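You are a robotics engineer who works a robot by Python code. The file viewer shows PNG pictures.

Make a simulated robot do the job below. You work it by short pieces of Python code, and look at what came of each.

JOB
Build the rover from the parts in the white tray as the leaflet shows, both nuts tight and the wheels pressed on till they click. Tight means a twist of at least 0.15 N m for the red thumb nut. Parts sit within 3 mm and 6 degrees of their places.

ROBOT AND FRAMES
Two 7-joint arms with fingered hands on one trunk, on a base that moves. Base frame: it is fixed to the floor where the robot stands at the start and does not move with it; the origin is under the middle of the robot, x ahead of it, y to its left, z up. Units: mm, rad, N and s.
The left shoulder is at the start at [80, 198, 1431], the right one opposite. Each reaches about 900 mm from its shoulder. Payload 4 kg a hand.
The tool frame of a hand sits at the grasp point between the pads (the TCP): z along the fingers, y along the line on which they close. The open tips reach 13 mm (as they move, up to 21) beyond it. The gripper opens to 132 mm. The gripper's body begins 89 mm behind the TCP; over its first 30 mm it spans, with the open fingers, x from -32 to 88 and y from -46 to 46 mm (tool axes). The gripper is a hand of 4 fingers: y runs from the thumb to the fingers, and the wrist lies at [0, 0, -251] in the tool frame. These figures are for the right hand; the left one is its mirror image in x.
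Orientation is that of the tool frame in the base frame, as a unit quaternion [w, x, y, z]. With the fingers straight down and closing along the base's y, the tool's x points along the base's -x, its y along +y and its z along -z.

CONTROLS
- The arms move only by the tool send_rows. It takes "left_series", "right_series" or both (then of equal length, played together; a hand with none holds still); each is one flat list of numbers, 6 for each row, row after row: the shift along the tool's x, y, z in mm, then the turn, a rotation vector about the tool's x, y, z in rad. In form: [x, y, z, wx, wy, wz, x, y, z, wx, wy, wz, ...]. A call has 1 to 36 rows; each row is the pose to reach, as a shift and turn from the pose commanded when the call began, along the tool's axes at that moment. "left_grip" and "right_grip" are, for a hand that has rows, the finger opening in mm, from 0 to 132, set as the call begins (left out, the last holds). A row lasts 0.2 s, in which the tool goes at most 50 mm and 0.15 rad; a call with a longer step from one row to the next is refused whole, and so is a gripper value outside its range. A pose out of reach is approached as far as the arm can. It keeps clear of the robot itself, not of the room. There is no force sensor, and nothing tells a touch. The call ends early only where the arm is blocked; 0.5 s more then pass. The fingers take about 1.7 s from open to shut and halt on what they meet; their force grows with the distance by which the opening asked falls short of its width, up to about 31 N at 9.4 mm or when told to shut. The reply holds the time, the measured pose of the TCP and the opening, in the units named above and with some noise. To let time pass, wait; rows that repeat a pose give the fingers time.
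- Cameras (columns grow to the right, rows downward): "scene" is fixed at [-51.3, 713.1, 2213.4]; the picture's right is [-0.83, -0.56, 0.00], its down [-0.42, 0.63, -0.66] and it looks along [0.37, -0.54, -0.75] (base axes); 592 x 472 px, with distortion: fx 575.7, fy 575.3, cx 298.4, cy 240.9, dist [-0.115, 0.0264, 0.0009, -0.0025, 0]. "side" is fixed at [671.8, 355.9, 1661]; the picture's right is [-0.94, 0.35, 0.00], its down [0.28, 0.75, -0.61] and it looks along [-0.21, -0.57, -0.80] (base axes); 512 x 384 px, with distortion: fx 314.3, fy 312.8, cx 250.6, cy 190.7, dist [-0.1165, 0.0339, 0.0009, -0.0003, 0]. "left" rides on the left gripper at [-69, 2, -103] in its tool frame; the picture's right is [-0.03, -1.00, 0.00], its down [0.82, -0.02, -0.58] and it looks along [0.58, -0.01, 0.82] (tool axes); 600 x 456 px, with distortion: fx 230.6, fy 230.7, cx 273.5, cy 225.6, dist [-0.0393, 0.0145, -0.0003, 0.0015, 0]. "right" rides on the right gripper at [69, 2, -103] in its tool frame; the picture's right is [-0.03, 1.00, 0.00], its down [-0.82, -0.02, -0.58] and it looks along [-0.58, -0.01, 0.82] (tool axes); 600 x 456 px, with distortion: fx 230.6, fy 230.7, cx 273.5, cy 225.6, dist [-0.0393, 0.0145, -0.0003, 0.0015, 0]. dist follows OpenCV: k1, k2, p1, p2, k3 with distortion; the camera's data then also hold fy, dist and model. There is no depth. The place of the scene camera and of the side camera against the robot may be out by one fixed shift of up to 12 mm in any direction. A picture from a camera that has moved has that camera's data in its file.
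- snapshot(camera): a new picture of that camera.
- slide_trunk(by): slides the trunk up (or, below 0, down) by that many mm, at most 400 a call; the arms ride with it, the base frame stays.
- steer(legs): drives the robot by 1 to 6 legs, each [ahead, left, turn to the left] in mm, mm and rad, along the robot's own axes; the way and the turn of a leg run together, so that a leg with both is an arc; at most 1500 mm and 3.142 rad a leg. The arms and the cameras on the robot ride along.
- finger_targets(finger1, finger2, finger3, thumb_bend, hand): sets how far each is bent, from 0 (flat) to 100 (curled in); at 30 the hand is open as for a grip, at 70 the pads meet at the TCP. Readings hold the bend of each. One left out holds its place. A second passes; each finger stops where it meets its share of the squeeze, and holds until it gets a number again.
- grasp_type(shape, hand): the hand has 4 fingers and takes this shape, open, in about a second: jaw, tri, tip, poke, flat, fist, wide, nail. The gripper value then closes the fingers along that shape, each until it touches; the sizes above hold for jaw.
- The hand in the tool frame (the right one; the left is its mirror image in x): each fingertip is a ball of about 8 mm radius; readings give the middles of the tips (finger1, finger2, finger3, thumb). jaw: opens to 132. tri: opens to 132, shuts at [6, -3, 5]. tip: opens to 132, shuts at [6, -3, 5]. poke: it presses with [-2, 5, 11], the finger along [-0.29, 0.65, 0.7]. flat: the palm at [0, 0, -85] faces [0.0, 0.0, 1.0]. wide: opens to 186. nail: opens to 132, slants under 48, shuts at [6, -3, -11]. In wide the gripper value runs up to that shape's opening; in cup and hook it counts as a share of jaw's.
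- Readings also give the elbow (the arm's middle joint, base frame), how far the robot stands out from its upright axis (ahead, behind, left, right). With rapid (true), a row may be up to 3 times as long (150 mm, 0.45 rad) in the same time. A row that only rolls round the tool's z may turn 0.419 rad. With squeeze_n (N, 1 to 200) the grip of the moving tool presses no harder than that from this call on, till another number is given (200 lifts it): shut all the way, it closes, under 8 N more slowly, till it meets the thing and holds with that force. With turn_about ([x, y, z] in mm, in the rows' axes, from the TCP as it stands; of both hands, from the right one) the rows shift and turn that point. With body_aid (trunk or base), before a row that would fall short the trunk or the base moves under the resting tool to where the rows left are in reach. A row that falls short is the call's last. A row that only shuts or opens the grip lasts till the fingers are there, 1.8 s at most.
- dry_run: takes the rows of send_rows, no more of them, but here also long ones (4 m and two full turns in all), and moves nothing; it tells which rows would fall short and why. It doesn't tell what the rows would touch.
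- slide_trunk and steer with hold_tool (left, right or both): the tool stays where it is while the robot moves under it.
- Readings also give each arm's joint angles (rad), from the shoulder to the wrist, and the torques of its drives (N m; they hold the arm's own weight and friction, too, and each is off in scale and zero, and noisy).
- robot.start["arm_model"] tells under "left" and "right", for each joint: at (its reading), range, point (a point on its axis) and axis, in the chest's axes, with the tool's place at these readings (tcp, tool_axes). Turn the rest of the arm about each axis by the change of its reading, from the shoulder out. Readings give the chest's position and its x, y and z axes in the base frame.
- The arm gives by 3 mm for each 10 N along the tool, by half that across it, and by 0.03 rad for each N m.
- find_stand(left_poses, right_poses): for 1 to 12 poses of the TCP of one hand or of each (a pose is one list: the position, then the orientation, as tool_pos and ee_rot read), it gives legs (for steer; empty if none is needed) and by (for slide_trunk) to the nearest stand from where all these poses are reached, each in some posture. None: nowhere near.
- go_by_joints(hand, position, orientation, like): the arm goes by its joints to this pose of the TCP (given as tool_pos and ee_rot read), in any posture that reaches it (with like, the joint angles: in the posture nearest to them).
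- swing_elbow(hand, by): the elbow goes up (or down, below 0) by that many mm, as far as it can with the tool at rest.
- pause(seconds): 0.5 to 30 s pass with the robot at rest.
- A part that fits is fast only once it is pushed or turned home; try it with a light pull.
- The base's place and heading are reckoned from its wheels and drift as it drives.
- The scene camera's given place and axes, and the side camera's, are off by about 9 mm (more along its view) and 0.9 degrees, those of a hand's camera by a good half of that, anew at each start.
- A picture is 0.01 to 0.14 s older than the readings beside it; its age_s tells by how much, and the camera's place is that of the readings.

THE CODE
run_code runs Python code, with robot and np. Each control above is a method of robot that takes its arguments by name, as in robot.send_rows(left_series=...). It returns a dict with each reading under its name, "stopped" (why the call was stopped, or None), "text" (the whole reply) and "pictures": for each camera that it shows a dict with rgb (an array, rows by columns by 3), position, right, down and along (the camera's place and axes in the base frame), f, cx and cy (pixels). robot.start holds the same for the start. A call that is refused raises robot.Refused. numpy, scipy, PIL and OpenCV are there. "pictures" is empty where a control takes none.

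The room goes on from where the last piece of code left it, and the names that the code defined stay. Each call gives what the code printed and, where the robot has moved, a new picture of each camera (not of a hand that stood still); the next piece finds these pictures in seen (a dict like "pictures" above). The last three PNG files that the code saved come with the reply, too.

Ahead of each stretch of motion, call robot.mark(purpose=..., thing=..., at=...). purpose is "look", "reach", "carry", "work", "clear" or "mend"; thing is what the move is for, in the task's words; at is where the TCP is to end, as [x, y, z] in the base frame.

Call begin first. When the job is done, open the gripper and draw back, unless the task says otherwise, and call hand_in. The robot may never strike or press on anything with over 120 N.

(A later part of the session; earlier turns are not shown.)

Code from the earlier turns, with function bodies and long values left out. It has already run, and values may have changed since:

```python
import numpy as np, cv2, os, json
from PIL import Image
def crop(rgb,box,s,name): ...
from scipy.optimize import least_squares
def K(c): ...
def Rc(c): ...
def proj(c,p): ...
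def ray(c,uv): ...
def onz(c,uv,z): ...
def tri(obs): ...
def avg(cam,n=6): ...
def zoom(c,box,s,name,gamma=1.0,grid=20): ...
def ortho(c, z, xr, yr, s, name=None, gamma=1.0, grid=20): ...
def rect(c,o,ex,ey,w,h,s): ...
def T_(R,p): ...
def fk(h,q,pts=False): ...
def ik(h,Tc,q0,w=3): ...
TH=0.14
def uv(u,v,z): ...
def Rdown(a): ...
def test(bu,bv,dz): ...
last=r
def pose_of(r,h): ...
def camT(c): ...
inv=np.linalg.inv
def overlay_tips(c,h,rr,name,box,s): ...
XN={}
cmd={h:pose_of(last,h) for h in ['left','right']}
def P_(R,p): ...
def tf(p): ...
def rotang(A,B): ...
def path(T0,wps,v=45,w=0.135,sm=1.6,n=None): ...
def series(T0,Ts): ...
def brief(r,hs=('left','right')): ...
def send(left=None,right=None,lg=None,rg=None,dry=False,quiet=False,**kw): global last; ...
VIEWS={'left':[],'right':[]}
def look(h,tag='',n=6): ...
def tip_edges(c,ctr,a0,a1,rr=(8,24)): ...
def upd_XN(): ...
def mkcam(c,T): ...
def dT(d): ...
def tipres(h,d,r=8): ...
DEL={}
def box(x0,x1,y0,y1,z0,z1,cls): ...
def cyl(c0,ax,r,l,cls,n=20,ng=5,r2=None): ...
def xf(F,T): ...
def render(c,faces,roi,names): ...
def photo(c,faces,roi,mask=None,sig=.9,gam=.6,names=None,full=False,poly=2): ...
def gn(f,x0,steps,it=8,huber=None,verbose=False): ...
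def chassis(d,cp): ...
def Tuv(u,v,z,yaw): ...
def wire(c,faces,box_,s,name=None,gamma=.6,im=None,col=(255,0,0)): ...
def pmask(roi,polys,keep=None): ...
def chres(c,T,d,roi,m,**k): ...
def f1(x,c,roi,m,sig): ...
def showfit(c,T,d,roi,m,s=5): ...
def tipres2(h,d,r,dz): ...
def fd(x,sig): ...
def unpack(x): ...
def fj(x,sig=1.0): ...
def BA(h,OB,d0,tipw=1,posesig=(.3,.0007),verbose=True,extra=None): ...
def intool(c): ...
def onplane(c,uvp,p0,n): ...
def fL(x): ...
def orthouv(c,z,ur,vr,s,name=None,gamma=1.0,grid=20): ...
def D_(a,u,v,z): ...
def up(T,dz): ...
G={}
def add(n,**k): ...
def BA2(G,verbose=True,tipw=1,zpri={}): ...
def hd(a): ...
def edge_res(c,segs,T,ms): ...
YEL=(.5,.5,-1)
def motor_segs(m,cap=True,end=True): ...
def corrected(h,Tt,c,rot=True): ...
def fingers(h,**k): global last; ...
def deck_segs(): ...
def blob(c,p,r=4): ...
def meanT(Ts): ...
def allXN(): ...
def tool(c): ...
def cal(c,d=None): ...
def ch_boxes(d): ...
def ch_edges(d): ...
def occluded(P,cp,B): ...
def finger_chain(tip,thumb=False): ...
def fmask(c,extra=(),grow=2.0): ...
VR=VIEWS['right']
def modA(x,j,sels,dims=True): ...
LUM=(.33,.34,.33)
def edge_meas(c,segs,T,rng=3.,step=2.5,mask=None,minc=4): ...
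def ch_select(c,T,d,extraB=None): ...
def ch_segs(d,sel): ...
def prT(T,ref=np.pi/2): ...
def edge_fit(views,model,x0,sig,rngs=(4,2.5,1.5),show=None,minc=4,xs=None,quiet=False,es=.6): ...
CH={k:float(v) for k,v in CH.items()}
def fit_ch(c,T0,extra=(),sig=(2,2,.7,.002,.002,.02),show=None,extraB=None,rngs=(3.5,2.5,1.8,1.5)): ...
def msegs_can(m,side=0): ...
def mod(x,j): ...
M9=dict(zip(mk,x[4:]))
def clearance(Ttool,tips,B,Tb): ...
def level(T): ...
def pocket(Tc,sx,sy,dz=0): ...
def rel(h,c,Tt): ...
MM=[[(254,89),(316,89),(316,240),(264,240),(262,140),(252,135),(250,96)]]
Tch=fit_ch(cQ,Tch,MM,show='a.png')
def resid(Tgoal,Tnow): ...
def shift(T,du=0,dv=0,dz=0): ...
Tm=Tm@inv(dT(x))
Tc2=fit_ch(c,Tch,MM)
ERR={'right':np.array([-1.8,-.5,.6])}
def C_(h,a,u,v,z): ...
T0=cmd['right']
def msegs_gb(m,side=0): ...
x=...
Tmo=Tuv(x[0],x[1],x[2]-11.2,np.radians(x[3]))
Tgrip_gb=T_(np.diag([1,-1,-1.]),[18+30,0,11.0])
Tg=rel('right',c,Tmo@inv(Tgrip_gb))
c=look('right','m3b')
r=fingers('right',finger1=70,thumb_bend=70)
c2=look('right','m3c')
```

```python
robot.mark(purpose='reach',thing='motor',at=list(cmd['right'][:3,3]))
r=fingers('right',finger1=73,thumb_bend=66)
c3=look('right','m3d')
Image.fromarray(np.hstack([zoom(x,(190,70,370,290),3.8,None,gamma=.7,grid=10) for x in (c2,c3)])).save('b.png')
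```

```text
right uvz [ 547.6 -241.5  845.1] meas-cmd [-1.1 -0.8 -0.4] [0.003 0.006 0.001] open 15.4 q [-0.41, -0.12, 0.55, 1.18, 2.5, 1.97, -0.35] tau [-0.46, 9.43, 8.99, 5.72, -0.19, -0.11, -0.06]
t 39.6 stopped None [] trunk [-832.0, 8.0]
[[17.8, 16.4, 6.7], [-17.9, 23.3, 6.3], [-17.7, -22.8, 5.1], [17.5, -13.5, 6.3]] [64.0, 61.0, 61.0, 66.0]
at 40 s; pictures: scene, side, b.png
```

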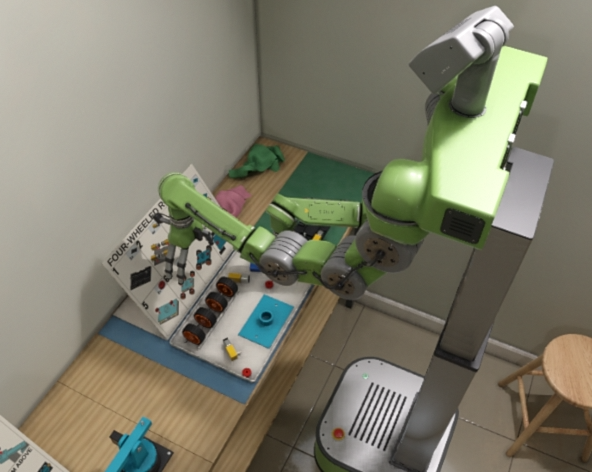

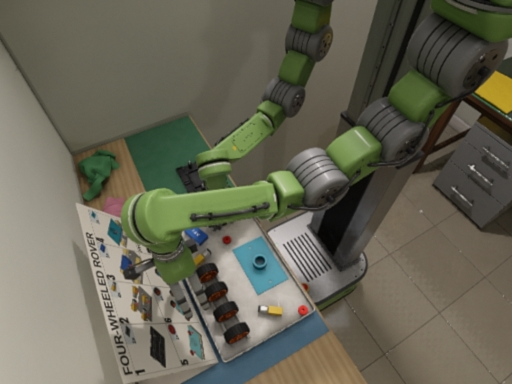

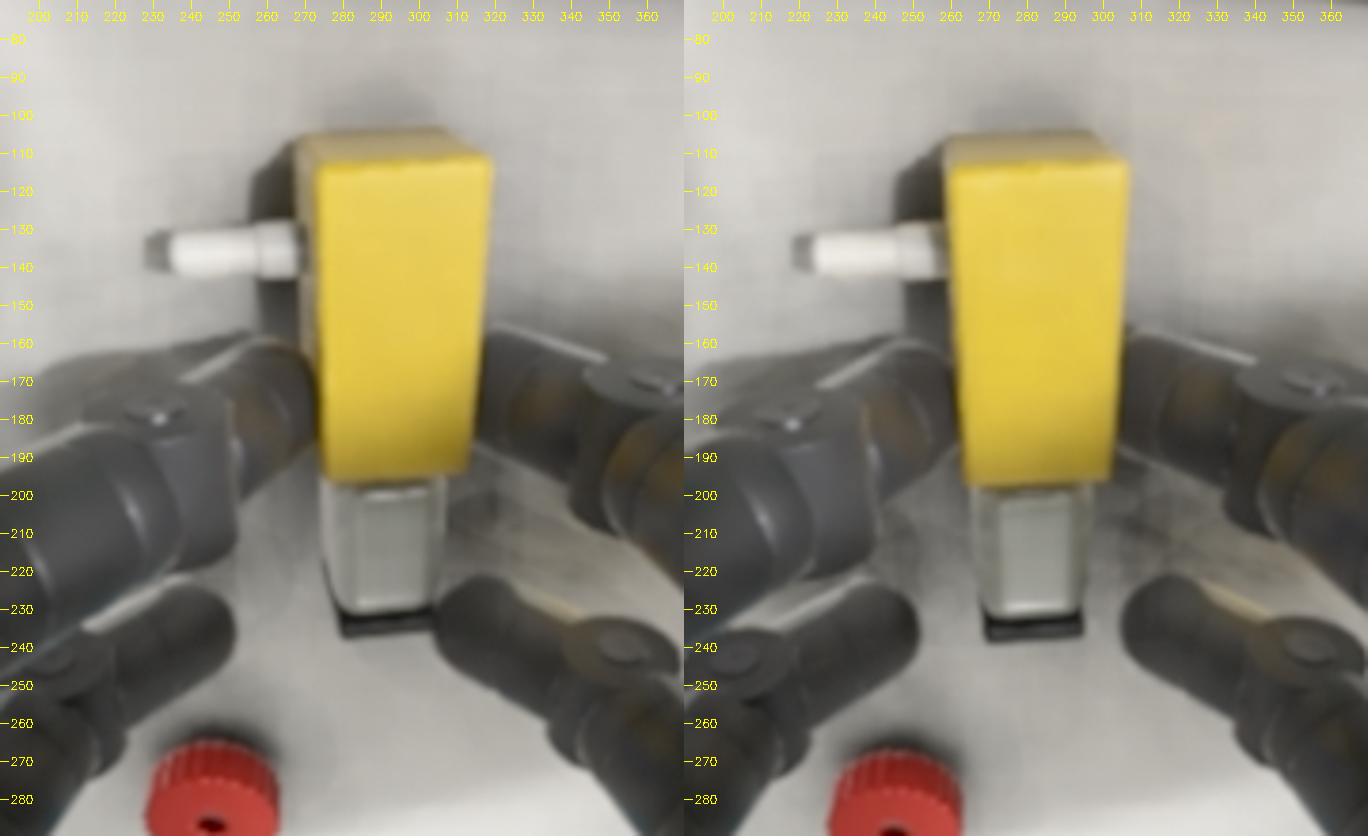

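```python
Tch=level(Tch); Tch[2,3]=824.5
Tm=T_(np.diag([1,-1,-1.]),[48,1.5,11.0])
Tt=pocket(Tch,-1,-1)@inv(Tm); print(tf(Tt[:3,3]))
Th=shift(Tt,1.5,.5,16)
T0=cmd['right']
rowsR=path(T0,[(up(T0,42),18),D_(272,580,-420,888),(Th,20)],v=38)
TL1=D_(290.5,660.8,-168.9,925)
rowsL=[cmd['left']]*2+path(cmd['left'],[D_(250,668,-140,985),TL1],w=.14)
print(len(rowsR),len(rowsL))
robot.mark(purpose='carry',thing='motor',at=list(Tt[:3,3]))
r=send(right=rowsR,left=rowsL,lg=76)
c=look('right','m3e'); cl=look('left','m2a')
zoom(c,(130,20,450,340),3.5,'a.png',gamma=.5,grid=10)
zoom(cl,(0,0,600,330),2.4,'b.png',gamma=.8,grid=20);
```

```text
[ 588.86319645 -469.57540351  846.7       ]
12 18
left uvz [ 659.  -169.1  926.9] meas-cmd [-1.8 -0.2  1.9] [-0.002  0.001 -0.002] open 76.2 q [-0.34, 0.45, 0.09, 1.25, 2.34, 2.24, -0.11] tau [-0.08, 15.49, 10.5, 6.88, -0.12, 0.0, -0.08]
right uvz [ 590.9 -468.7  862.5] meas-cmd [ 0.5  0.3 -0.2] [0.    0.003 0.003] open 15.4 q [0.18, -0.13, 0.69, 1.06, 2.49, 1.98, -0.84] tau [-0.58, 9.78, 9.81, 6.35, -0.05, -0.09, -0.04]
t 44.3 stopped None [] trunk [-832.0, 8.0]
at 44 s; pictures: scene, right, left, side, a.png, b.png
```

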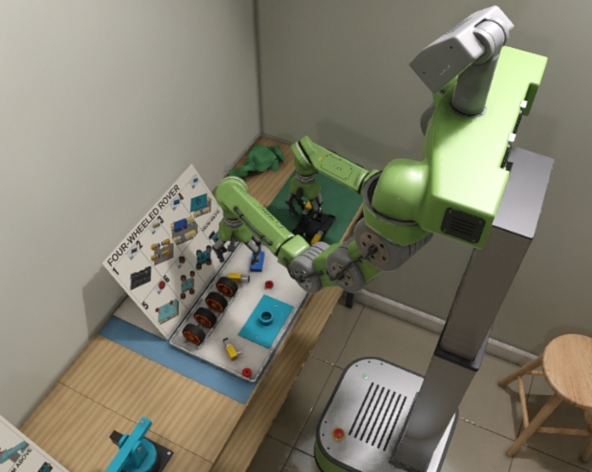

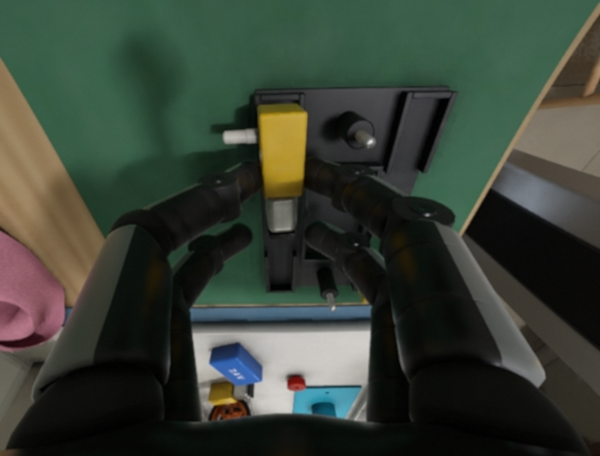

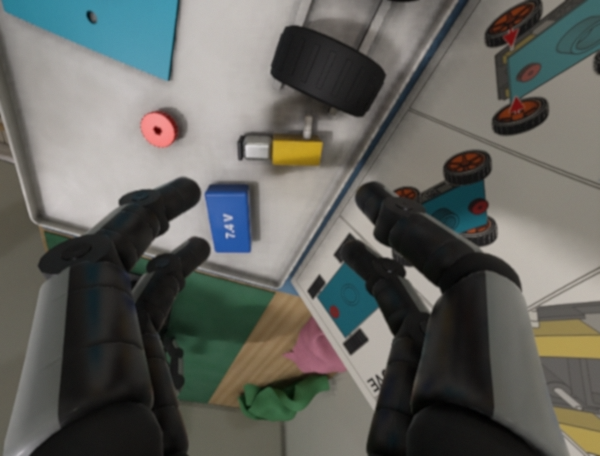

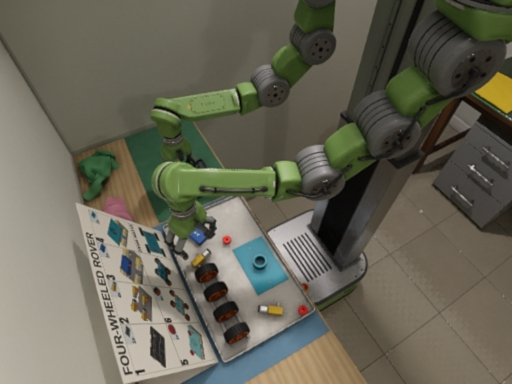

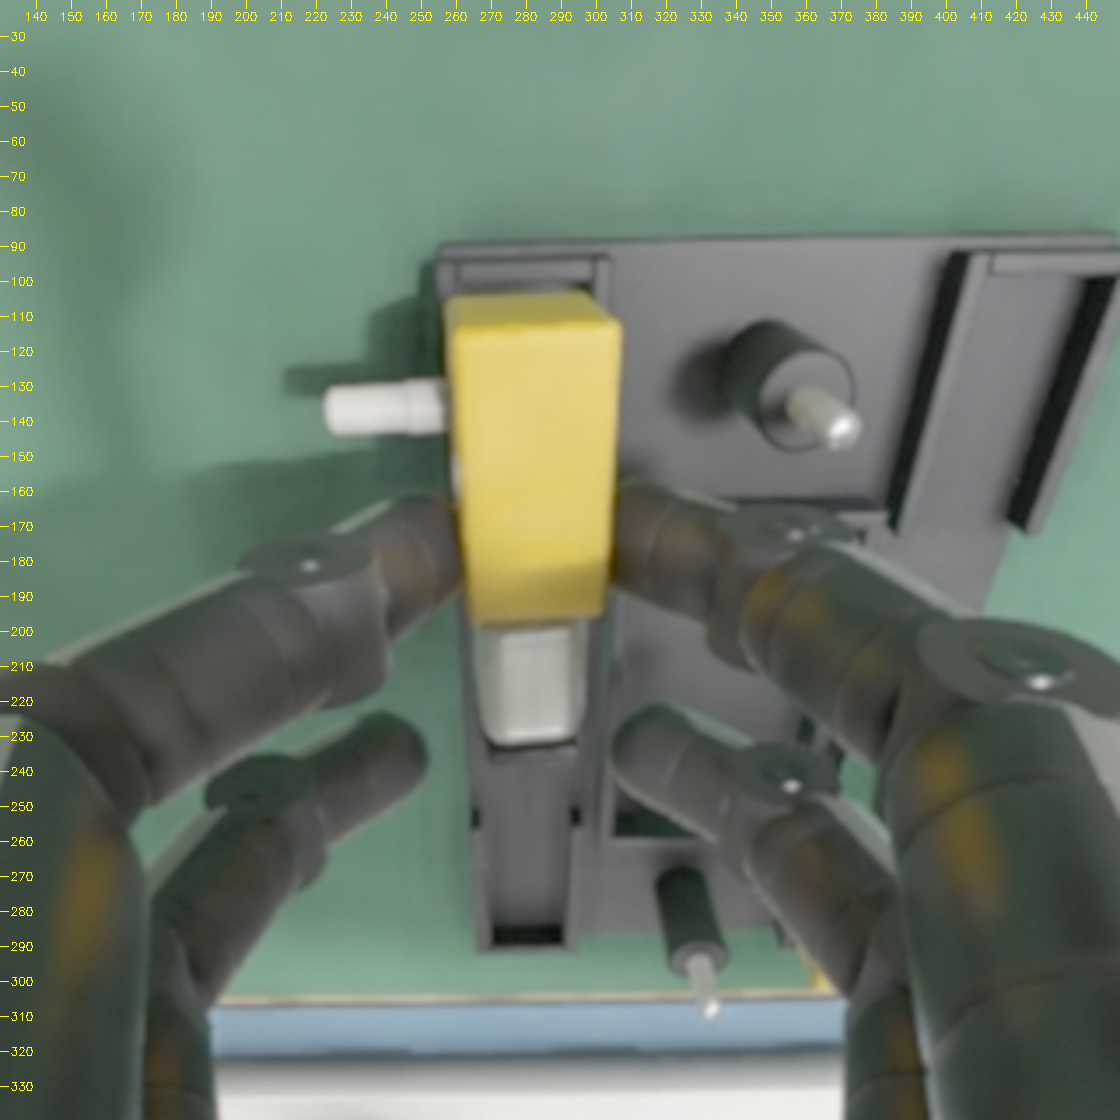

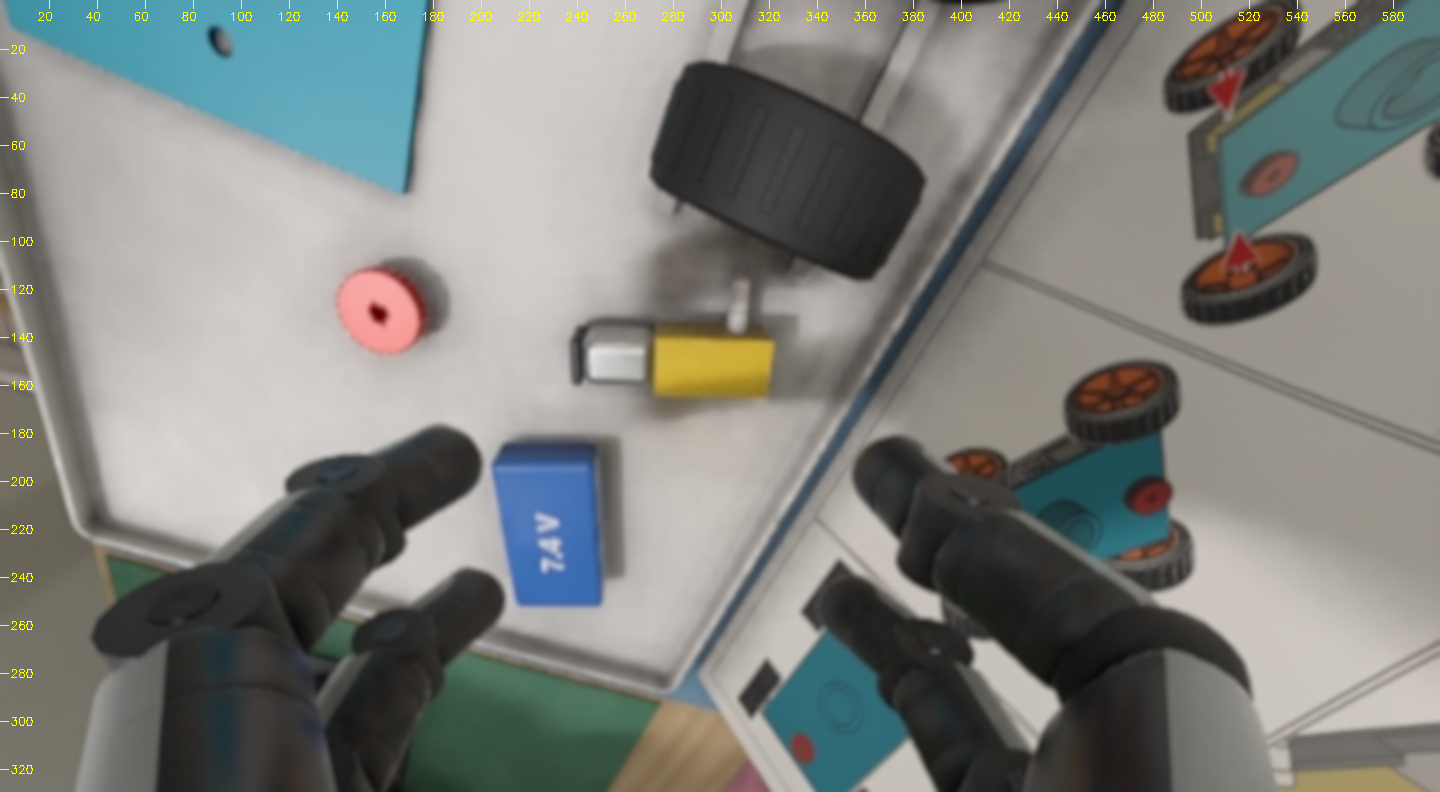

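```python
c=VR[-1]
MM=[[(255,101),(290,100),(309,110),(304,200),(298,238),(266,238),(258,200)]]
Tch=fit_ch(c,Tch,MM,show='a.png')
def msegs_gb2(m):
    w,h,gl=m['w']/2,m['h']/2,m['gl']
    return [((-1.5,w,h),(-gl+1.5,w,h),LUM,(0,-1,0)),((-1.5,-w,h),(-gl+1.5,-w,h),LUM,(0,1,0)),((-gl,-w+2,h),(-gl,w-2,h),YEL,(1,0,0)),((0,-w+2,-h),(0,w-2,-h),YEL,(0,0,1)),((0,-w+2,h),(0,w-2,h),LUM,(-1,0,0)),
            ((0,w,-h+3),(0,w,h-3),LUM,(0,-1,0)),((0,-w,-h+3),(0,-w,h-3),LUM,(0,1,0)),((-m['L']+5,5.2,10),(-gl-4,5.2,10),None)][:7]
x=edge_fit([(intool(c),None)],lambda y,j:(msegs_gb2(M9),Tm@dT(y)),np.zeros(6),[1,2,.7,.05,.01,.02],rngs=(3,2,1.5),minc=2,show='b.png')
Tm=Tm@dT(x); resid(pocket(Tch,-1,-1),tool(c)@Tm)
```

```text
edge n 305 med|r| px 0.23 x [0.601, -0.639, 0.466, 0.003, 0.003, -0.001] sd [0.078, 0.063, 0.113, 0.002, 0.001, 0.001]
chassis ([549.45, -443.76, 824.97], [0.0026, 0.0027, 0.0092])
edge n 100 med|r| px 0.29 x [-0.566, -0.473, 1.762, 0.095, -0.008, 0.007] sd [0.076, 0.176, 0.266, 0.019, 0.004, 0.005]
off (goal frame) origin [-0.29  0.26 17.37] bottom mid [-0.22  0.99 17.2 ] rot [ 0.0946 -0.0065  0.0104]
at 44 s; pictures: a.png, b.png
```

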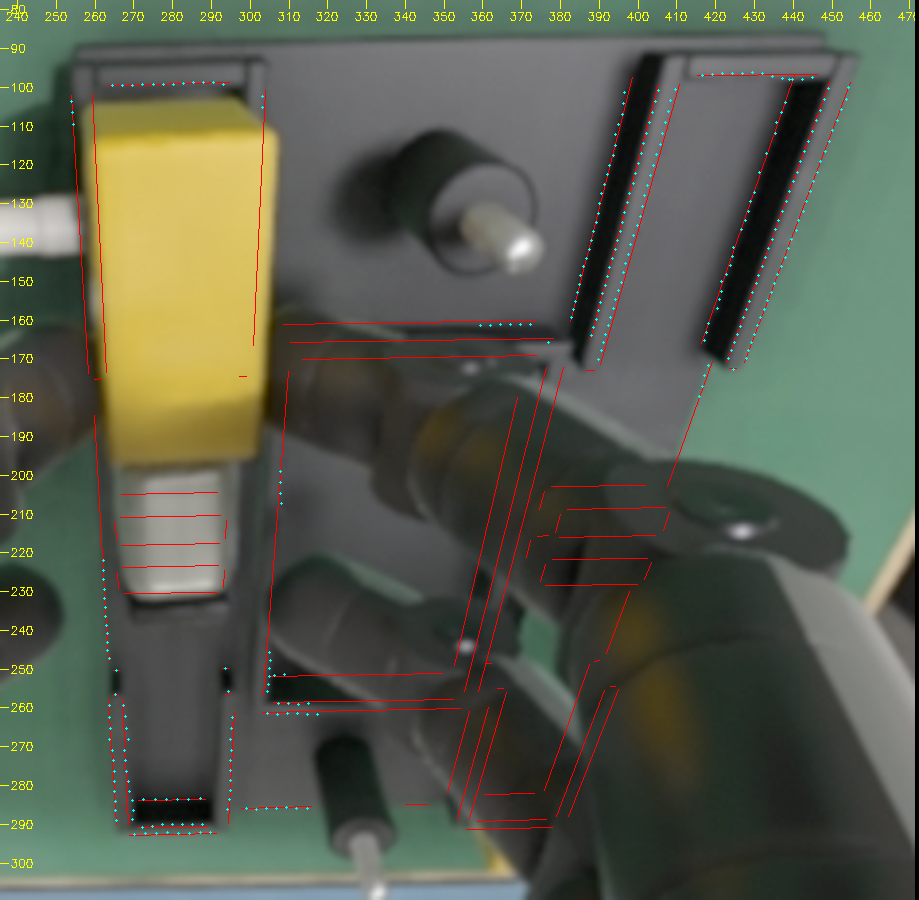

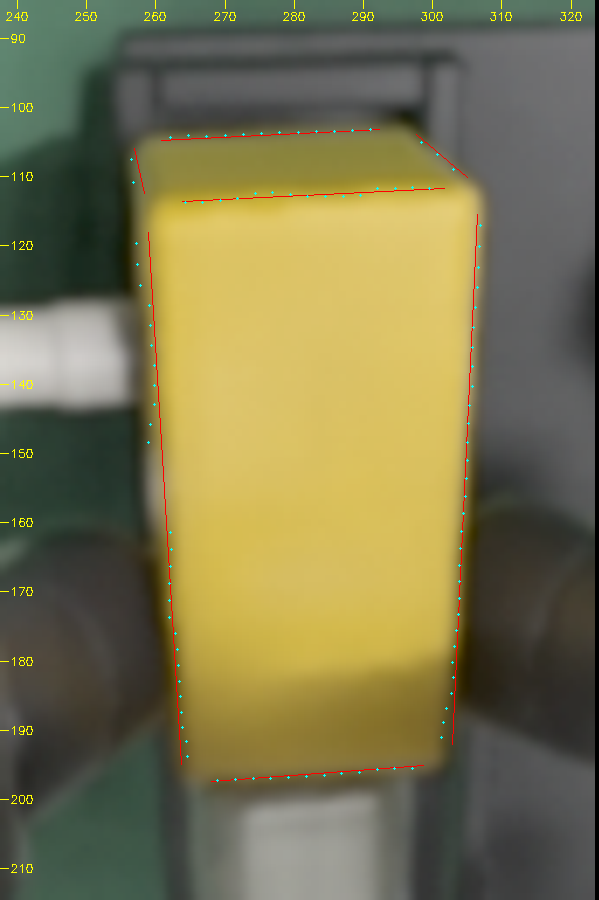

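```python
Tm=Tm@dT([0,0,-.6,-.005,0,0]); Tc=level(Tch)
Tt=pocket(Tc,-1,-1)@inv(Tm); print(tf(Tt[:3,3]),clearance(Tt,last['right_fingertips'],ch_boxes(CH),Tc))
r=send(right=path(cmd['right'],[rel('right',c,up(Tt,10))],v=5,w=.05))
c=look('right','m3f')
Tch=fit_ch(c,Tc,MM,show='a.png'); resid(pocket(Tch,-1,-1),tool(c)@Tm)
zoom(c,(215,75,335,255),6,'b.png',gamma=.5,grid=10);
```

```text
[ 591.13084654 -469.6389454   846.16998112] [(0.3, 2, [-44.0, -24.0, 16.0]), (1.8, 10, [-8.0, -18.0, 17.0]), (9.2, 4, [-9.0, -64.0, 14.0]), (-1.3, 1, [-44.0, -54.0, 14.0])]
right uvz [ 591.7 -471.7  856.4] meas-cmd [ 0.3 -2.1  0.3] [-0.005 -0.001 -0.   ] open 15.4 q [0.17, -0.04, 0.66, 0.96, 2.45, 2.04, -0.85] tau [-1.27, 10.55, 10.34, 6.17, -0.15, 0.03, 0.01]
t 45.6 stopped None [] trunk [-832.0, 8.0]
edge n 318 med|r| px 0.22 x [-0.401, -0.241, -0.315, 0.002, 0.002, -0.0] sd [0.112, 0.056, 0.101, 0.002, 0.001, 0.001]
chassis ([549.69, -444.16, 824.65], [0.002, 0.0019, 0.0091])
off (goal frame) origin [ 0.86 -0.3  10.75] bottom mid [ 0.88 -0.1  10.71] rot [ 0.0048 -0.0011 -0.0046]
at 46 s; pictures: scene, right, side, a.png, b.png
```

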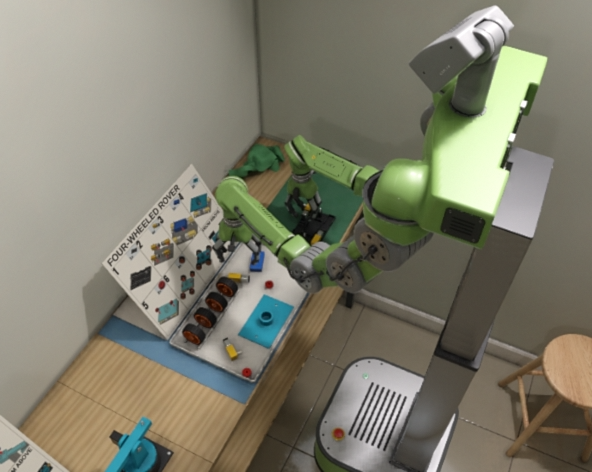

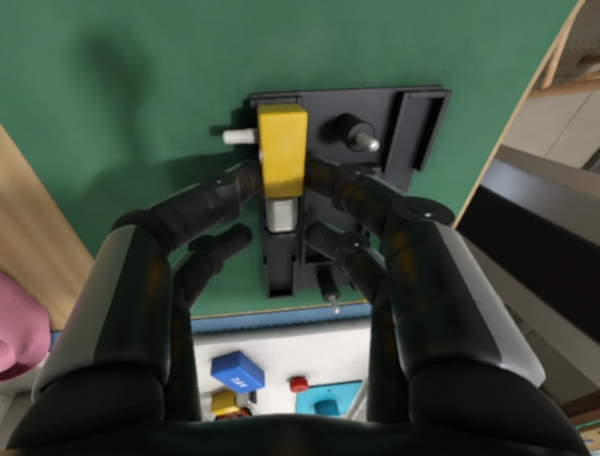

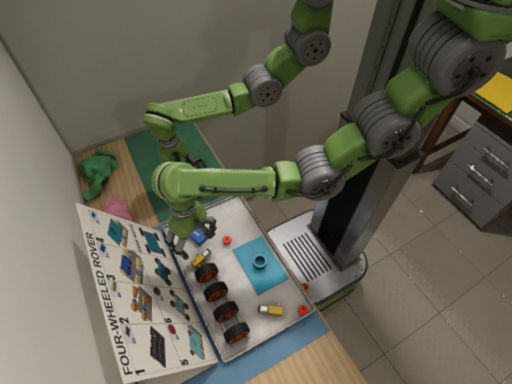

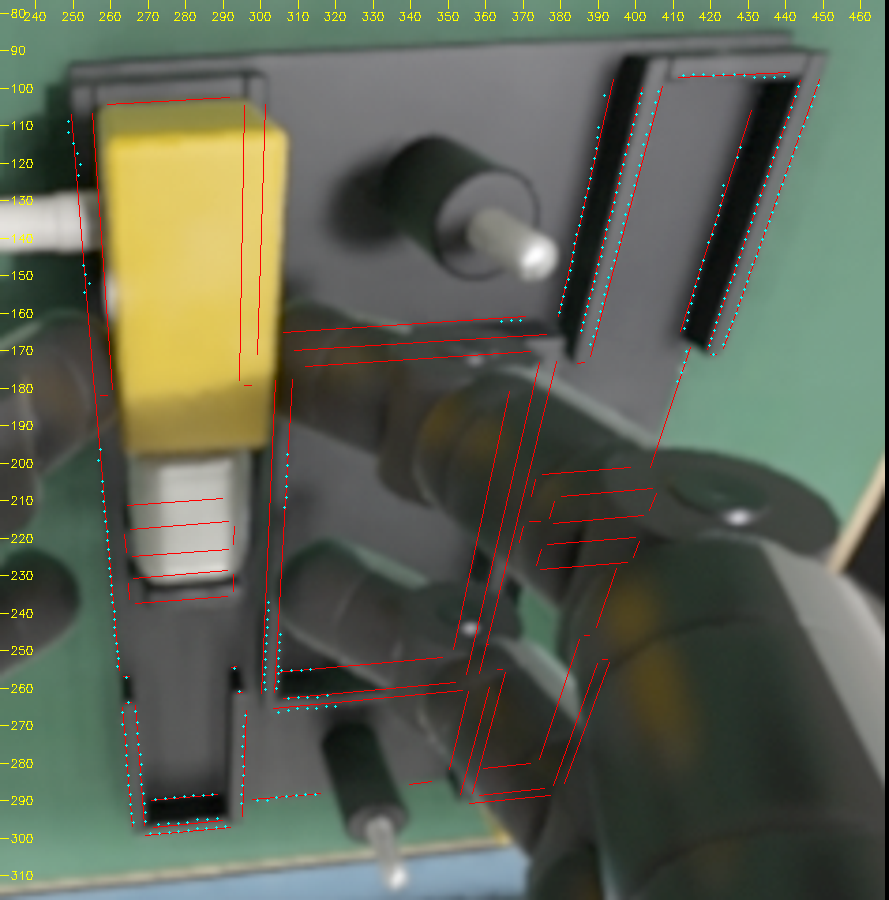

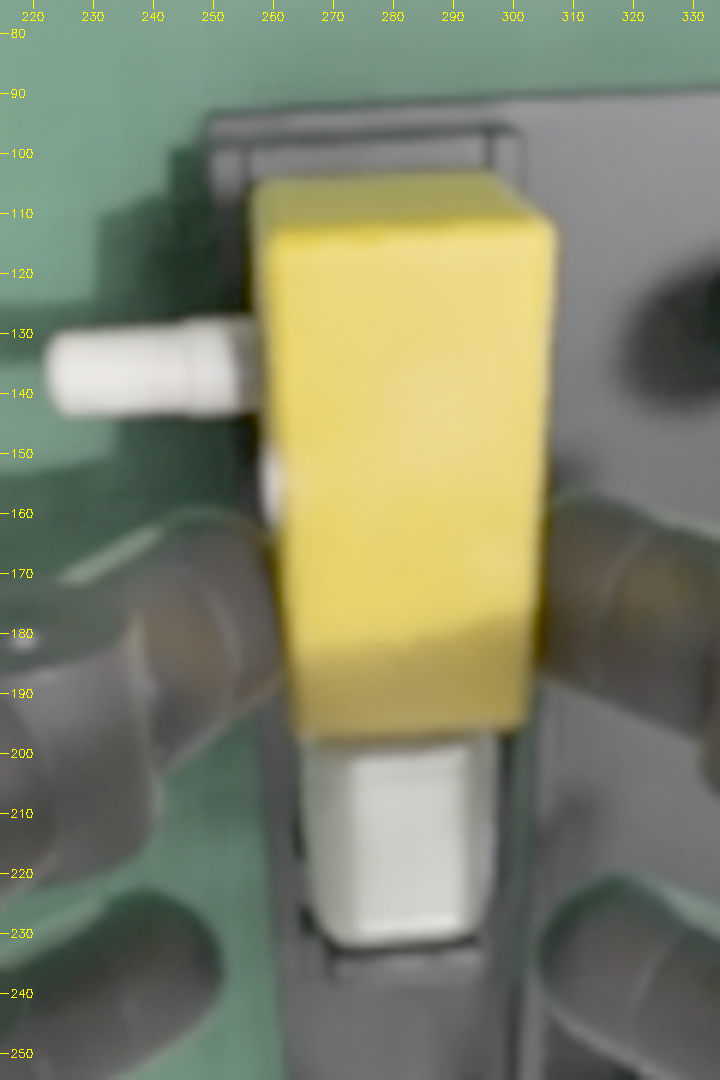

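```python
T0=cmd['right']
r=send(right=path(T0,[(shift(T0,.2,.9,-1.5),1.5),(shift(T0,.2,.9,-9.3),3)]))
c=look('right','m3g')
Tc2=fit_ch(c,Tch,MM); resid(pocket(Tc2,-1,-1),tool(c)@Tm)
zoom(c,(215,75,335,255),5,'b.png',gamma=.5,grid=10);
```

```text
right uvz [ 590.1 -469.6  847.9] meas-cmd [-1.4 -1.   1.1] [-0.005 -0.001  0.001] open 15.4 q [0.17, -0.02, 0.63, 0.95, 2.47, 2.01, -0.83] tau [-0.87, 10.48, 8.9, 5.21, 0.01, -0.18, 0.02]
t 46.8 stopped None [] trunk [-832.0, 8.0]
edge n 324 med|r| px 0.25 x [0.532, 1.05, -0.576, 0.001, 0.001, 0.002] sd [0.103, 0.058, 0.092, 0.002, 0.001, 0.001]
chassis ([548.64, -443.64, 824.08], [0.0034, 0.003, 0.0114])
off (goal frame) origin [-0.47 -0.35  2.38] bottom mid [-0.46 -0.11  2.37] rot [ 0.0069 -0.0005 -0.005 ]
at 47 s; pictures: scene, right, side, b.png
```

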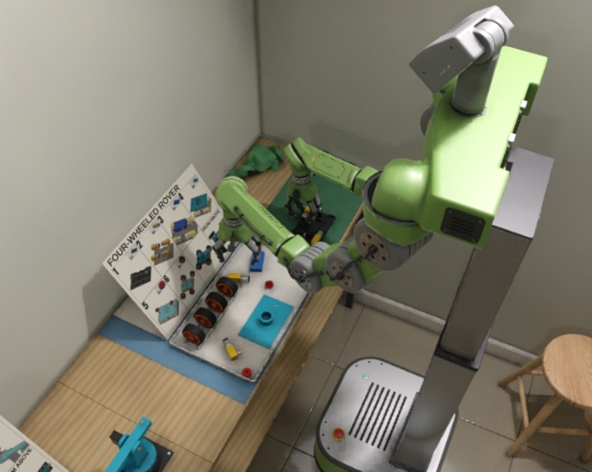

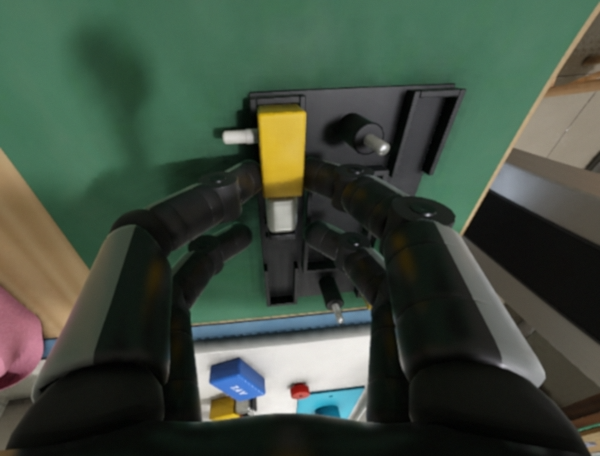

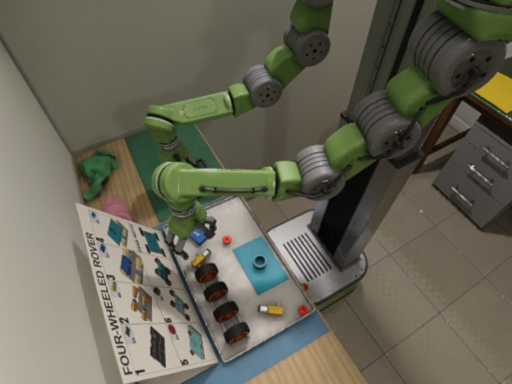

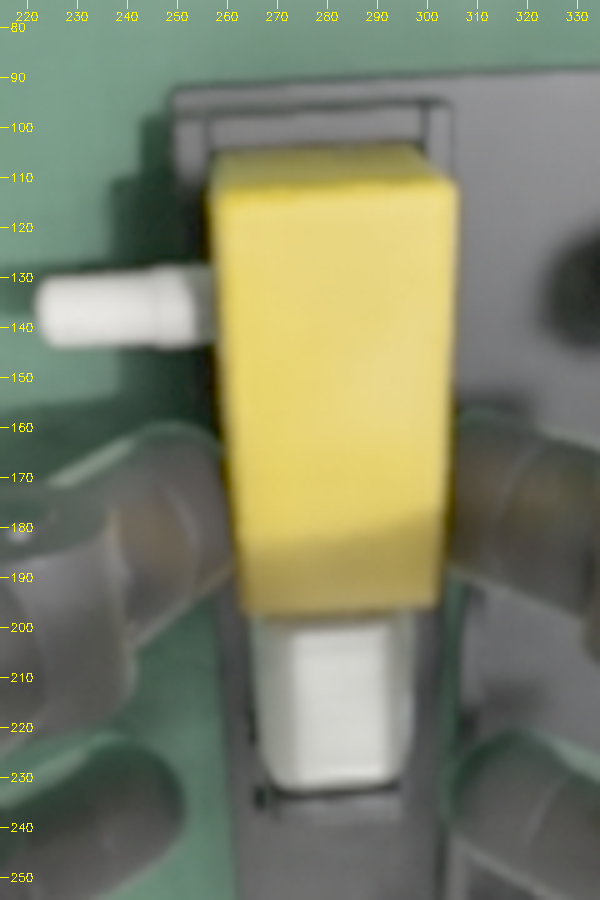

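```python
T0=cmd['right']
robot.mark(purpose='clear',thing='motor',at=list(up(T0,45)[:3,3]))
r=send(right=[T0,T0]+path(T0,[(up(T0,15),8),(up(T0,45),15)]),rg=30)
c=look('right','m3h'); zoom(c,(180,40,460,320),4,'a.png',gamma=.5,grid=10)
cl=VIEWS['left'][-1]
zoom(cl,(70,0,400,270),4.3,'b.png',gamma=.8,grid=10);
```

```text
right uvz [ 590.  -469.7  891.6] meas-cmd [-1.5 -1.1 -0.2] [-0.003 -0.002 -0.   ] open 30.9 q [0.17, -0.09, 0.76, 0.99, 2.37, 2.18, -0.93] tau [-0.75, 11.07, 10.0, 5.74, -0.16, 0.05, -0.06]
t 49.6 stopped None [] trunk [-832.0, 8.0]
at 50 s; pictures: scene, right, side, a.png, b.png
```

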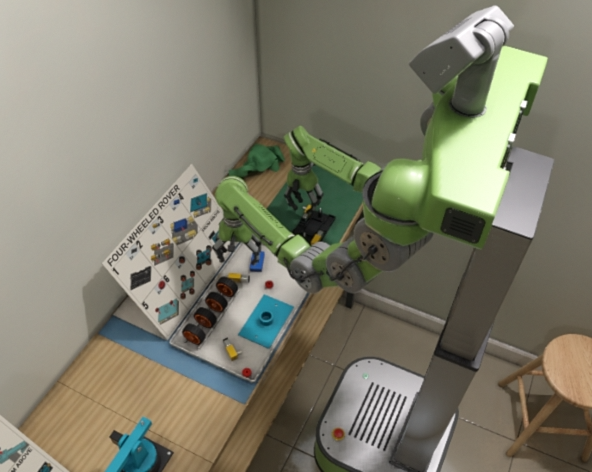

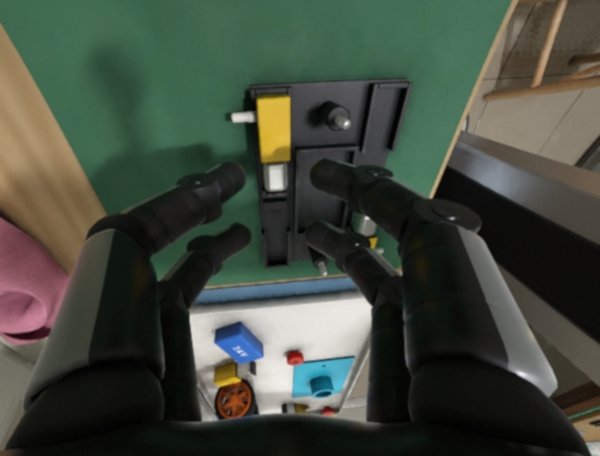

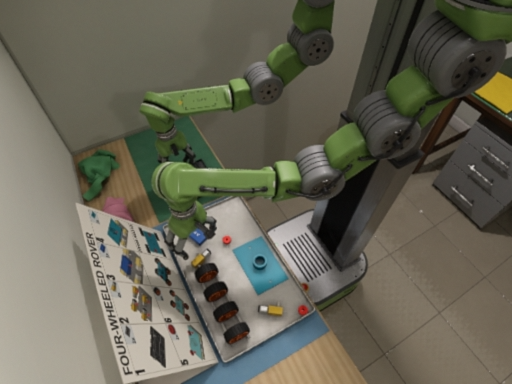

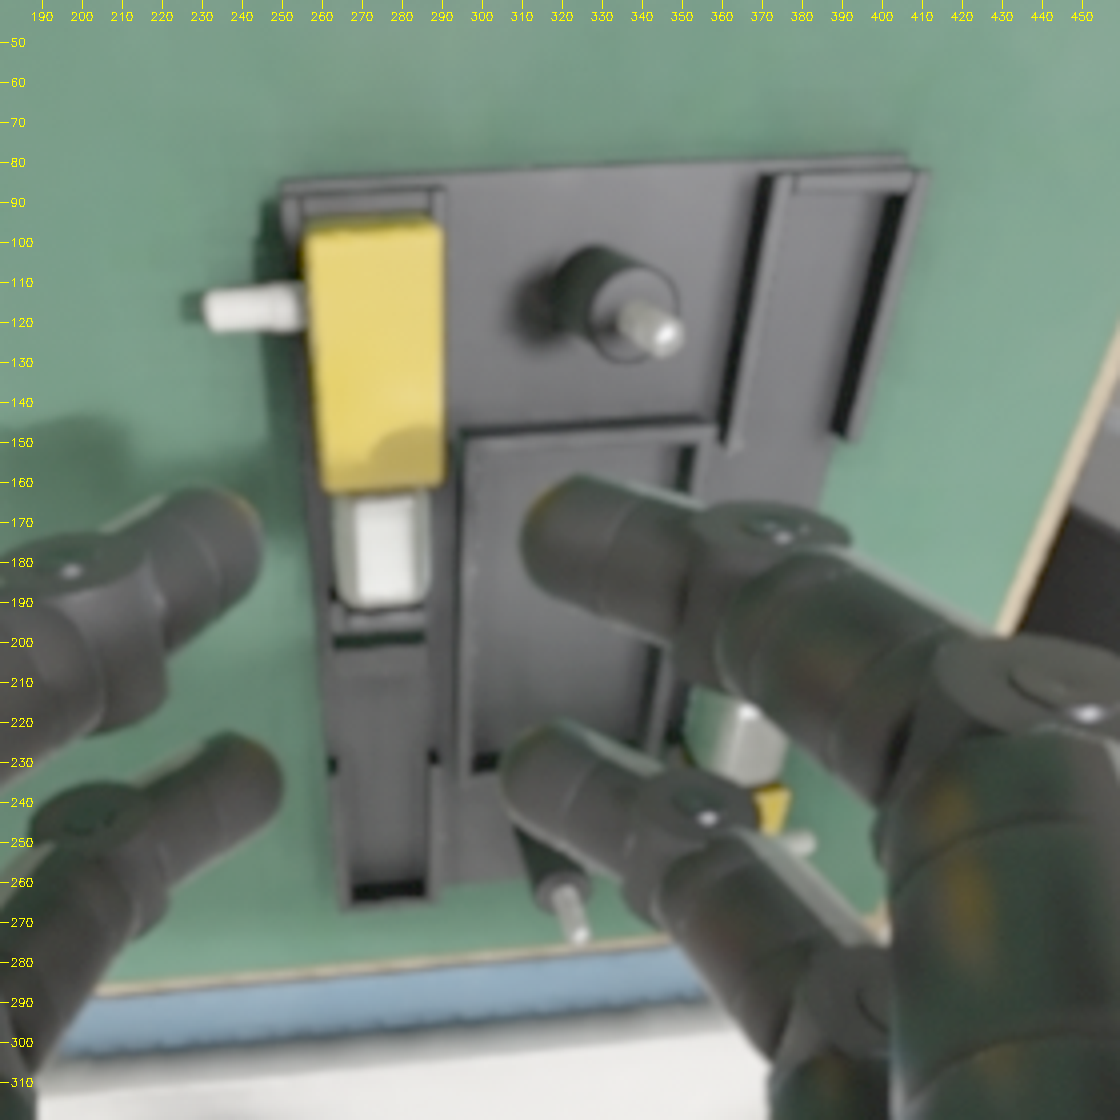

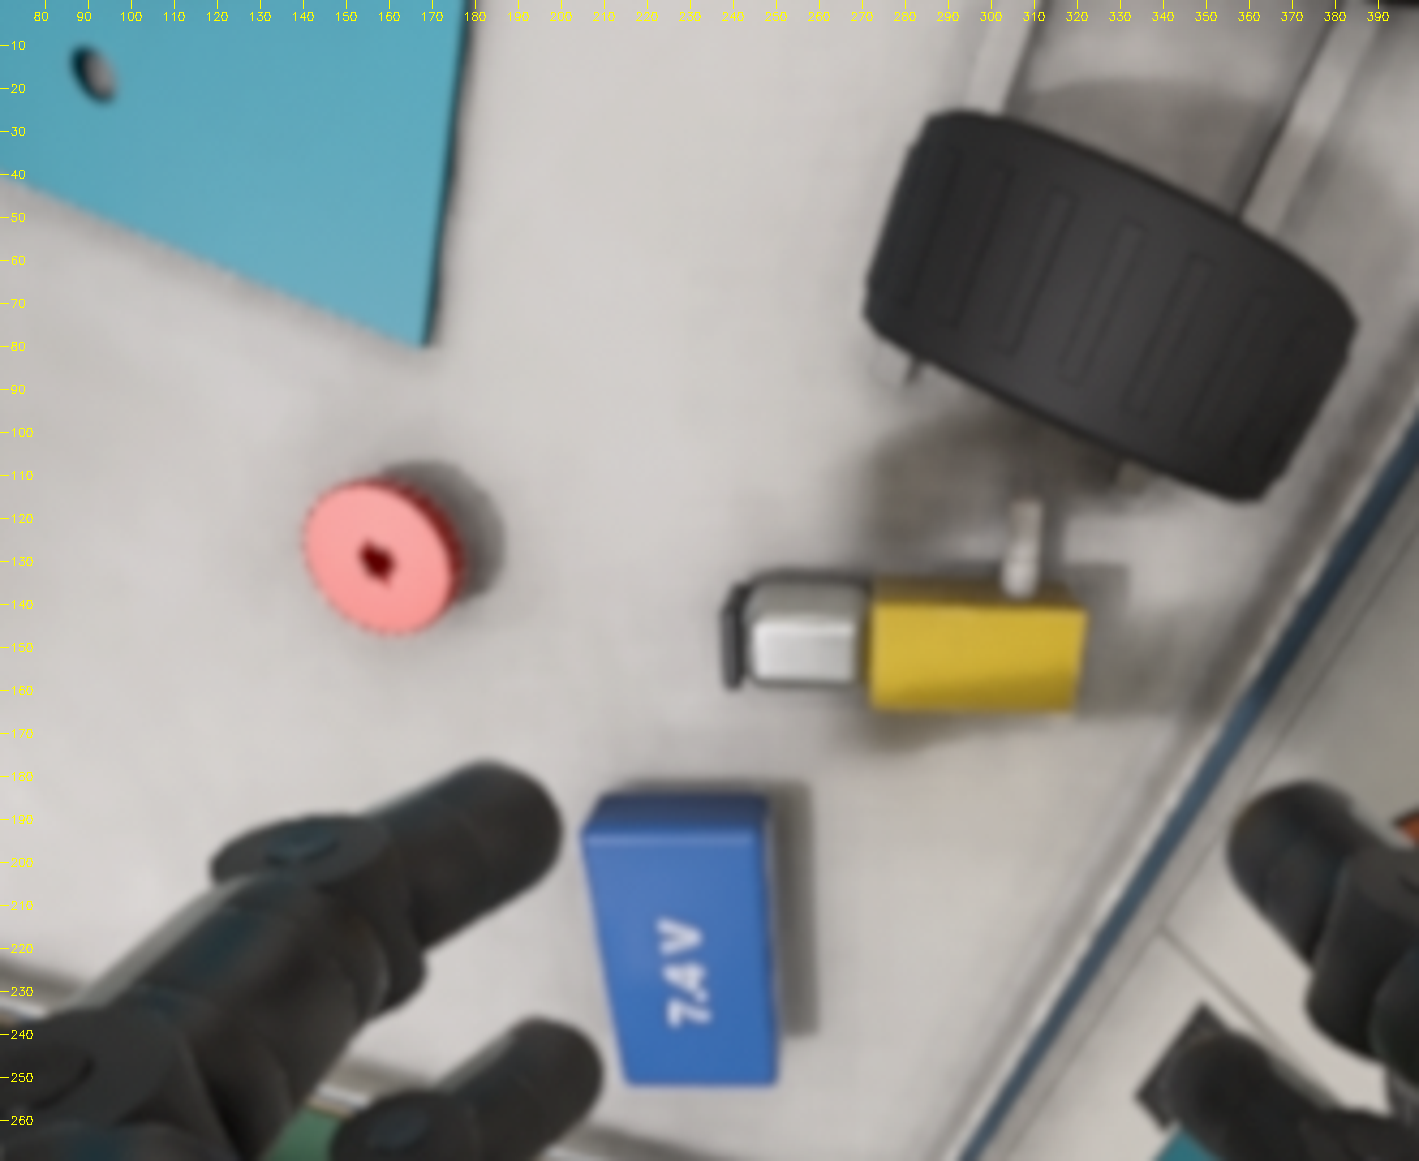

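```python
add('dh',L2=(91.4,16.7),R8=(276.64,273.07),R9=(278.44,292.39)); add('dfr',L2=(167.9,80.4)); add('nutB',L2=(157.2,130))
add('bnl',L2=(204.8,193),R7=(139.5,176)); add('bfl',L2=(247.4,192.5),R7=(108,194.5)); add('bfr',L2=(250.7,252),R7=(22.3,109)); add('bnr',L2=(214.8,252),R7=(58.5,79.5))
add('m2cl',L2=(272.3,139.7),L1=(355.3,199.6),L0=(483.5,99.8)); add('m2el',L2=(322.5,141.4),L1=(352.4,174.3),L0=(483.8,58.8))
add('m2er',L2=(319.7,165.3),L1=(366.4,170.3),L0=(507.2,51.2)); add('m2cr',L2=(271.8,164.6),L1=(369.5,195.8),L0=(504.2,91.2))
def BA2(G,verbose=True,tipw=1,zpri={}):
    vs=sorted({i for o in G.values() for i in o}); names=list(G); nv=len(vs)
    P0=np.array([tri([(cal(VIEWS[h][i]),u) for (h,i),u in G[n].items()])[0] for n in names])
    IDX={v:[k for k,n in enumerate(names) if v in G[n]] for v in vs}; OBS={v:np.array([G[names[k]][v] for k in IDX[v]]) for v in vs}
    TT={v:tool(VIEWS[v[0]][v[1]]) for v in vs}
    def f(x,parts=False):
        D={'left':x[:6],'right':x[6:12]}; e=x[20:20+6*nv].reshape(-1,6); P=x[20+6*nv:].reshape(-1,3); out=[]
        for j,v in enumerate(vs):
            c=VIEWS[v[0]][v[1]]; T=TT[v]@dT(e[j])@XN[v[0]]@dT(D[v[0]])
            if c['tag']=='start': T=dT(x[14:20])@T
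            out.append(((proj(mkcam(c,T),P[IDX[v]])-OBS[v])/.45).ravel())
        if parts: return out
        out+=[(e/np.array([.5]*3+[.001]*3)).ravel(),x[14:20]/np.array([6,6,1,.002,.002,.008]),[(x[12]-8)/.4,x[13]/2]]
        for h in D: out+=[tipw*tipres2(h,D[h],x[12],x[13])/.8,D[h][:3]/5,D[h][3:]/.007]
        out.append([(P[names.index(n)][2]-z)/s for n,(z,s) in zpri.items()])
        return np.concatenate(out)
    s=least_squares(f,np.r_[DEL['left'],DEL['right'],8.2,0,np.zeros(6+6*nv),P0.ravel()],loss='soft_l1',x_scale='jac')
    sd=np.sqrt(np.diag(np.linalg.inv(s.jac.T@s.jac))); P=s.x[20+6*nv:].reshape(-1,3); D={'left':s.x[:6],'right':s.x[6:12]}
    for k,h in enumerate(D): print(h,np.round(D[h],4).tolist(),'sd',np.round(sd[6*k:6*k+6],4).tolist(),'in tool',np.round((XN[h]@dT(D[h]))[:3,3],1))
    print('tip',s.x[12:14].round(2),'odo',s.x[14:20].round(4),'cost',round(s.cost,1),'n',len(s.fun)-len(s.x))
    print({v:round(float(np.sqrt(np.mean(o**2))*.45),2) for v,o in zip(vs,f(s.x,True))})
    if verbose:
        for n,p in zip(names,P):
            if not n.startswith('c_') or verbose>1: print(' ',n,np.round(tf(p),1).tolist())
    return D,dict(zip(names,P))
D,PP=BA2(G,zpri={'c_g1':(831.6,.7),'c_g2':(831.6,.7)})
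cl=VIEWS['left'][2]
```

```text
left [-0.9519, -5.5186, 4.4965, 0.0028, -0.0036, -0.0002] sd [0.482, 0.9558, 1.2718, 0.0024, 0.0021, 0.002] in tool [-71.1   2.5 -96.2]
right [-1.6494, 3.3139, 5.0917, -0.0033, 0.0011, 0.002] sd [0.3658, 0.9398, 1.2702, 0.0021, 0.0018, 0.0016] in tool [  63.6   -0.3 -100.9]
tip [ 8.3  -1.55] odo [ 1.814e+00 -1.135e+00  4.669e-01  1.000e-04 -1.600e-03  1.100e-03] cost 85.2 n 246
{('left', 0): 0.6, ('left', 1): 0.32, ('left', 2): 0.22, ('right', 0): 0.62, ('right', 1): 0.51, ('right', 2): 0.31, ('right', 3): 0.28, ('right', 4): 0.19, ('right', 7): 0.23, ('right', 8): 0.17, ('right', 9): 0.12}
  nutB [563.2, -173.2, 840.3]
  dfr [562.5, -139.0, 829.1]
  dnr [463.7, -139.4, 829.8]
  dh [513.0, -121.5, 830.5]
  dfl [562.3, 16.9, 829.5]
  dnl [462.9, 16.0, 829.6]
  dh2 [512.7, -1.0, 829.8]
  knob [513.3, -61.3, 852.0]
  nutA [479.8, 111.4, 839.7]
  m1cl [566.0, 74.7, 847.5]
  m1cr [554.2, 60.9, 847.5]
  m1er [524.9, 82.3, 847.1]
  m1el [536.6, 95.5, 848.6]
  m4a [519.7, -194.7, 847.1]
  m4b [501.1, -195.4, 848.9]
  m4c [518.2, -231.7, 847.4]
  m4d [499.2, -231.4, 849.5]
  m3fe [561.0, -286.2, 848.8]
  m3ne [543.3, -288.4, 848.0]
  m3nc [539.3, -251.7, 848.0]
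  m3fc [557.5, -249.4, 847.1]
  bnl [609.5, -209.2, 846.0]
  bfl [643.2, -195.6, 844.2]
  bfr [667.8, -259.8, 844.4]
  bnr [633.4, -273.2, 845.6]
  m2cl [647.0, -145.9, 848.0]
  m2el [682.6, -133.7, 846.1]
  m2er [688.1, -149.9, 848.9]
  m2cr [653.3, -163.4, 848.6]
at 50 s; pictures: none, as the robot has not moved
```

```python
DEL.update(D)
x=edge_fit([(cal(cl),None)],lambda x,j:(msegs_gb(M9),Tuv(x[0],x[1],x[2]-11.2,np.radians(x[3]))),[685.3,-141.8,848,20],[2,2,.4,3],rngs=(2,1.5),minc=2)
Tmo=Tuv(x[0],x[1],x[2]-11.2,np.radians(x[3]))
cen=np.array(x[:2])-32.35*hd(x[3]); a=x[3]+270; tc=cen+18*hd(a)
Tg=rel('left',cl,D_(a,tc[0],tc[1],848.3)); Tg[:3,:3]=Rdown(TH+np.radians(a)); print(tf(Tg[:3,3]))
robot.mark(purpose='reach',thing='motor',at=list(Tg[:3,3]))
r=fingers('left',finger2=68,finger3=68)
r=send(left=path(cmd['left'],[(up(Tg,25),22),(Tg,11)]),squeeze_n=12)
cl=look('left','m2b'); print(r['left_fingertips'])
zoom(cl,(120,60,460,300),4,'a.png',gamma=.8,grid=10)
def seg_side(m):
    w,h,gl=m['w']/2,m['h']/2,m['gl']
    return [((-1.5,w,h),(-gl+1.5,w,h),None),((-1.5,-w,h),(-gl+1.5,-w,h),None),((-gl,-w+2,h),(-gl,w-2,h),YEL,(1,0,0)),((0,-w+2,h),(0,w-2,h),YEL,(-1,0,0)),((-m['L'],-5,10),(-m['L'],5,10),None)]
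x=edge_fit([(cal(cl),None)],lambda x,j:(seg_side(M9),Tuv(x[0],x[1],x[2]-11.2,np.radians(x[3]))),x,[2,2,2,3],rngs=(3,2,1.5),minc=2,show='b.png')
TmL=inv(tool(cl))@Tuv(x[0],x[1],x[2]-11.2,np.radians(x[3])); print(TmL.round(2))
```

```text
edge n 56 med|r| px 0.14 x [685.094, -142.655, 847.692, 19.773] sd [0.151, 0.185, 0.367, 0.399]
[ 663.15357052 -170.26510644  846.54619733]
left uvz [ 658.8 -169.2  926.6] meas-cmd [-2.  -0.3  1.6] [ 0.     0.    -0.005] open 76.9 q [-0.34, 0.45, 0.09, 1.25, 2.34, 2.24, -0.11] tau [-0.04, 14.88, 10.86, 6.8, -0.1, -0.04, -0.1]
t 50.7 stopped None [] trunk [-832.0, 8.0]
[[-18.3, 46.2, 6.0], [18.6, 13.7, 5.5], [18.1, -12.8, 5.7], [-17.5, -47.1, 5.9]] [47.0, 67.0, 67.0, 47.0]
left uvz [ 660.9 -169.3  847.8] meas-cmd [-2.2  1.   1.3] [0.    0.    0.002] open 76.9 q [-0.34, 0.53, -0.05, 1.06, 2.55, 1.86, 0.09] tau [0.05, 14.57, 10.09, 6.62, 0.01, 0.03, -0.14]
t 52.3 stopped None [] trunk [-832.0, 8.0]
[[-18.3, 46.2, 6.0], [18.3, 10.7, 5.7], [18.3, -12.4, 4.9], [-17.5, -47.1, 5.9]]
edge n 81 med|r| px 0.23 x [686.084, -142.16, 845.925, 20.7] sd [0.092, 0.149, 0.242, 0.329]
[[-1.000e-02 -1.000e+00 -0.000e+00 -1.656e+01]
 [-1.000e+00  1.000e-02 -0.000e+00 -3.257e+01]
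 [ 0.000e+00  0.000e+00 -1.000e+00  1.323e+01]
 [ 0.000e+00  0.000e+00  0.000e+00  1.000e+00]]
at 52 s; pictures: scene, left, side, a.png, b.png
```

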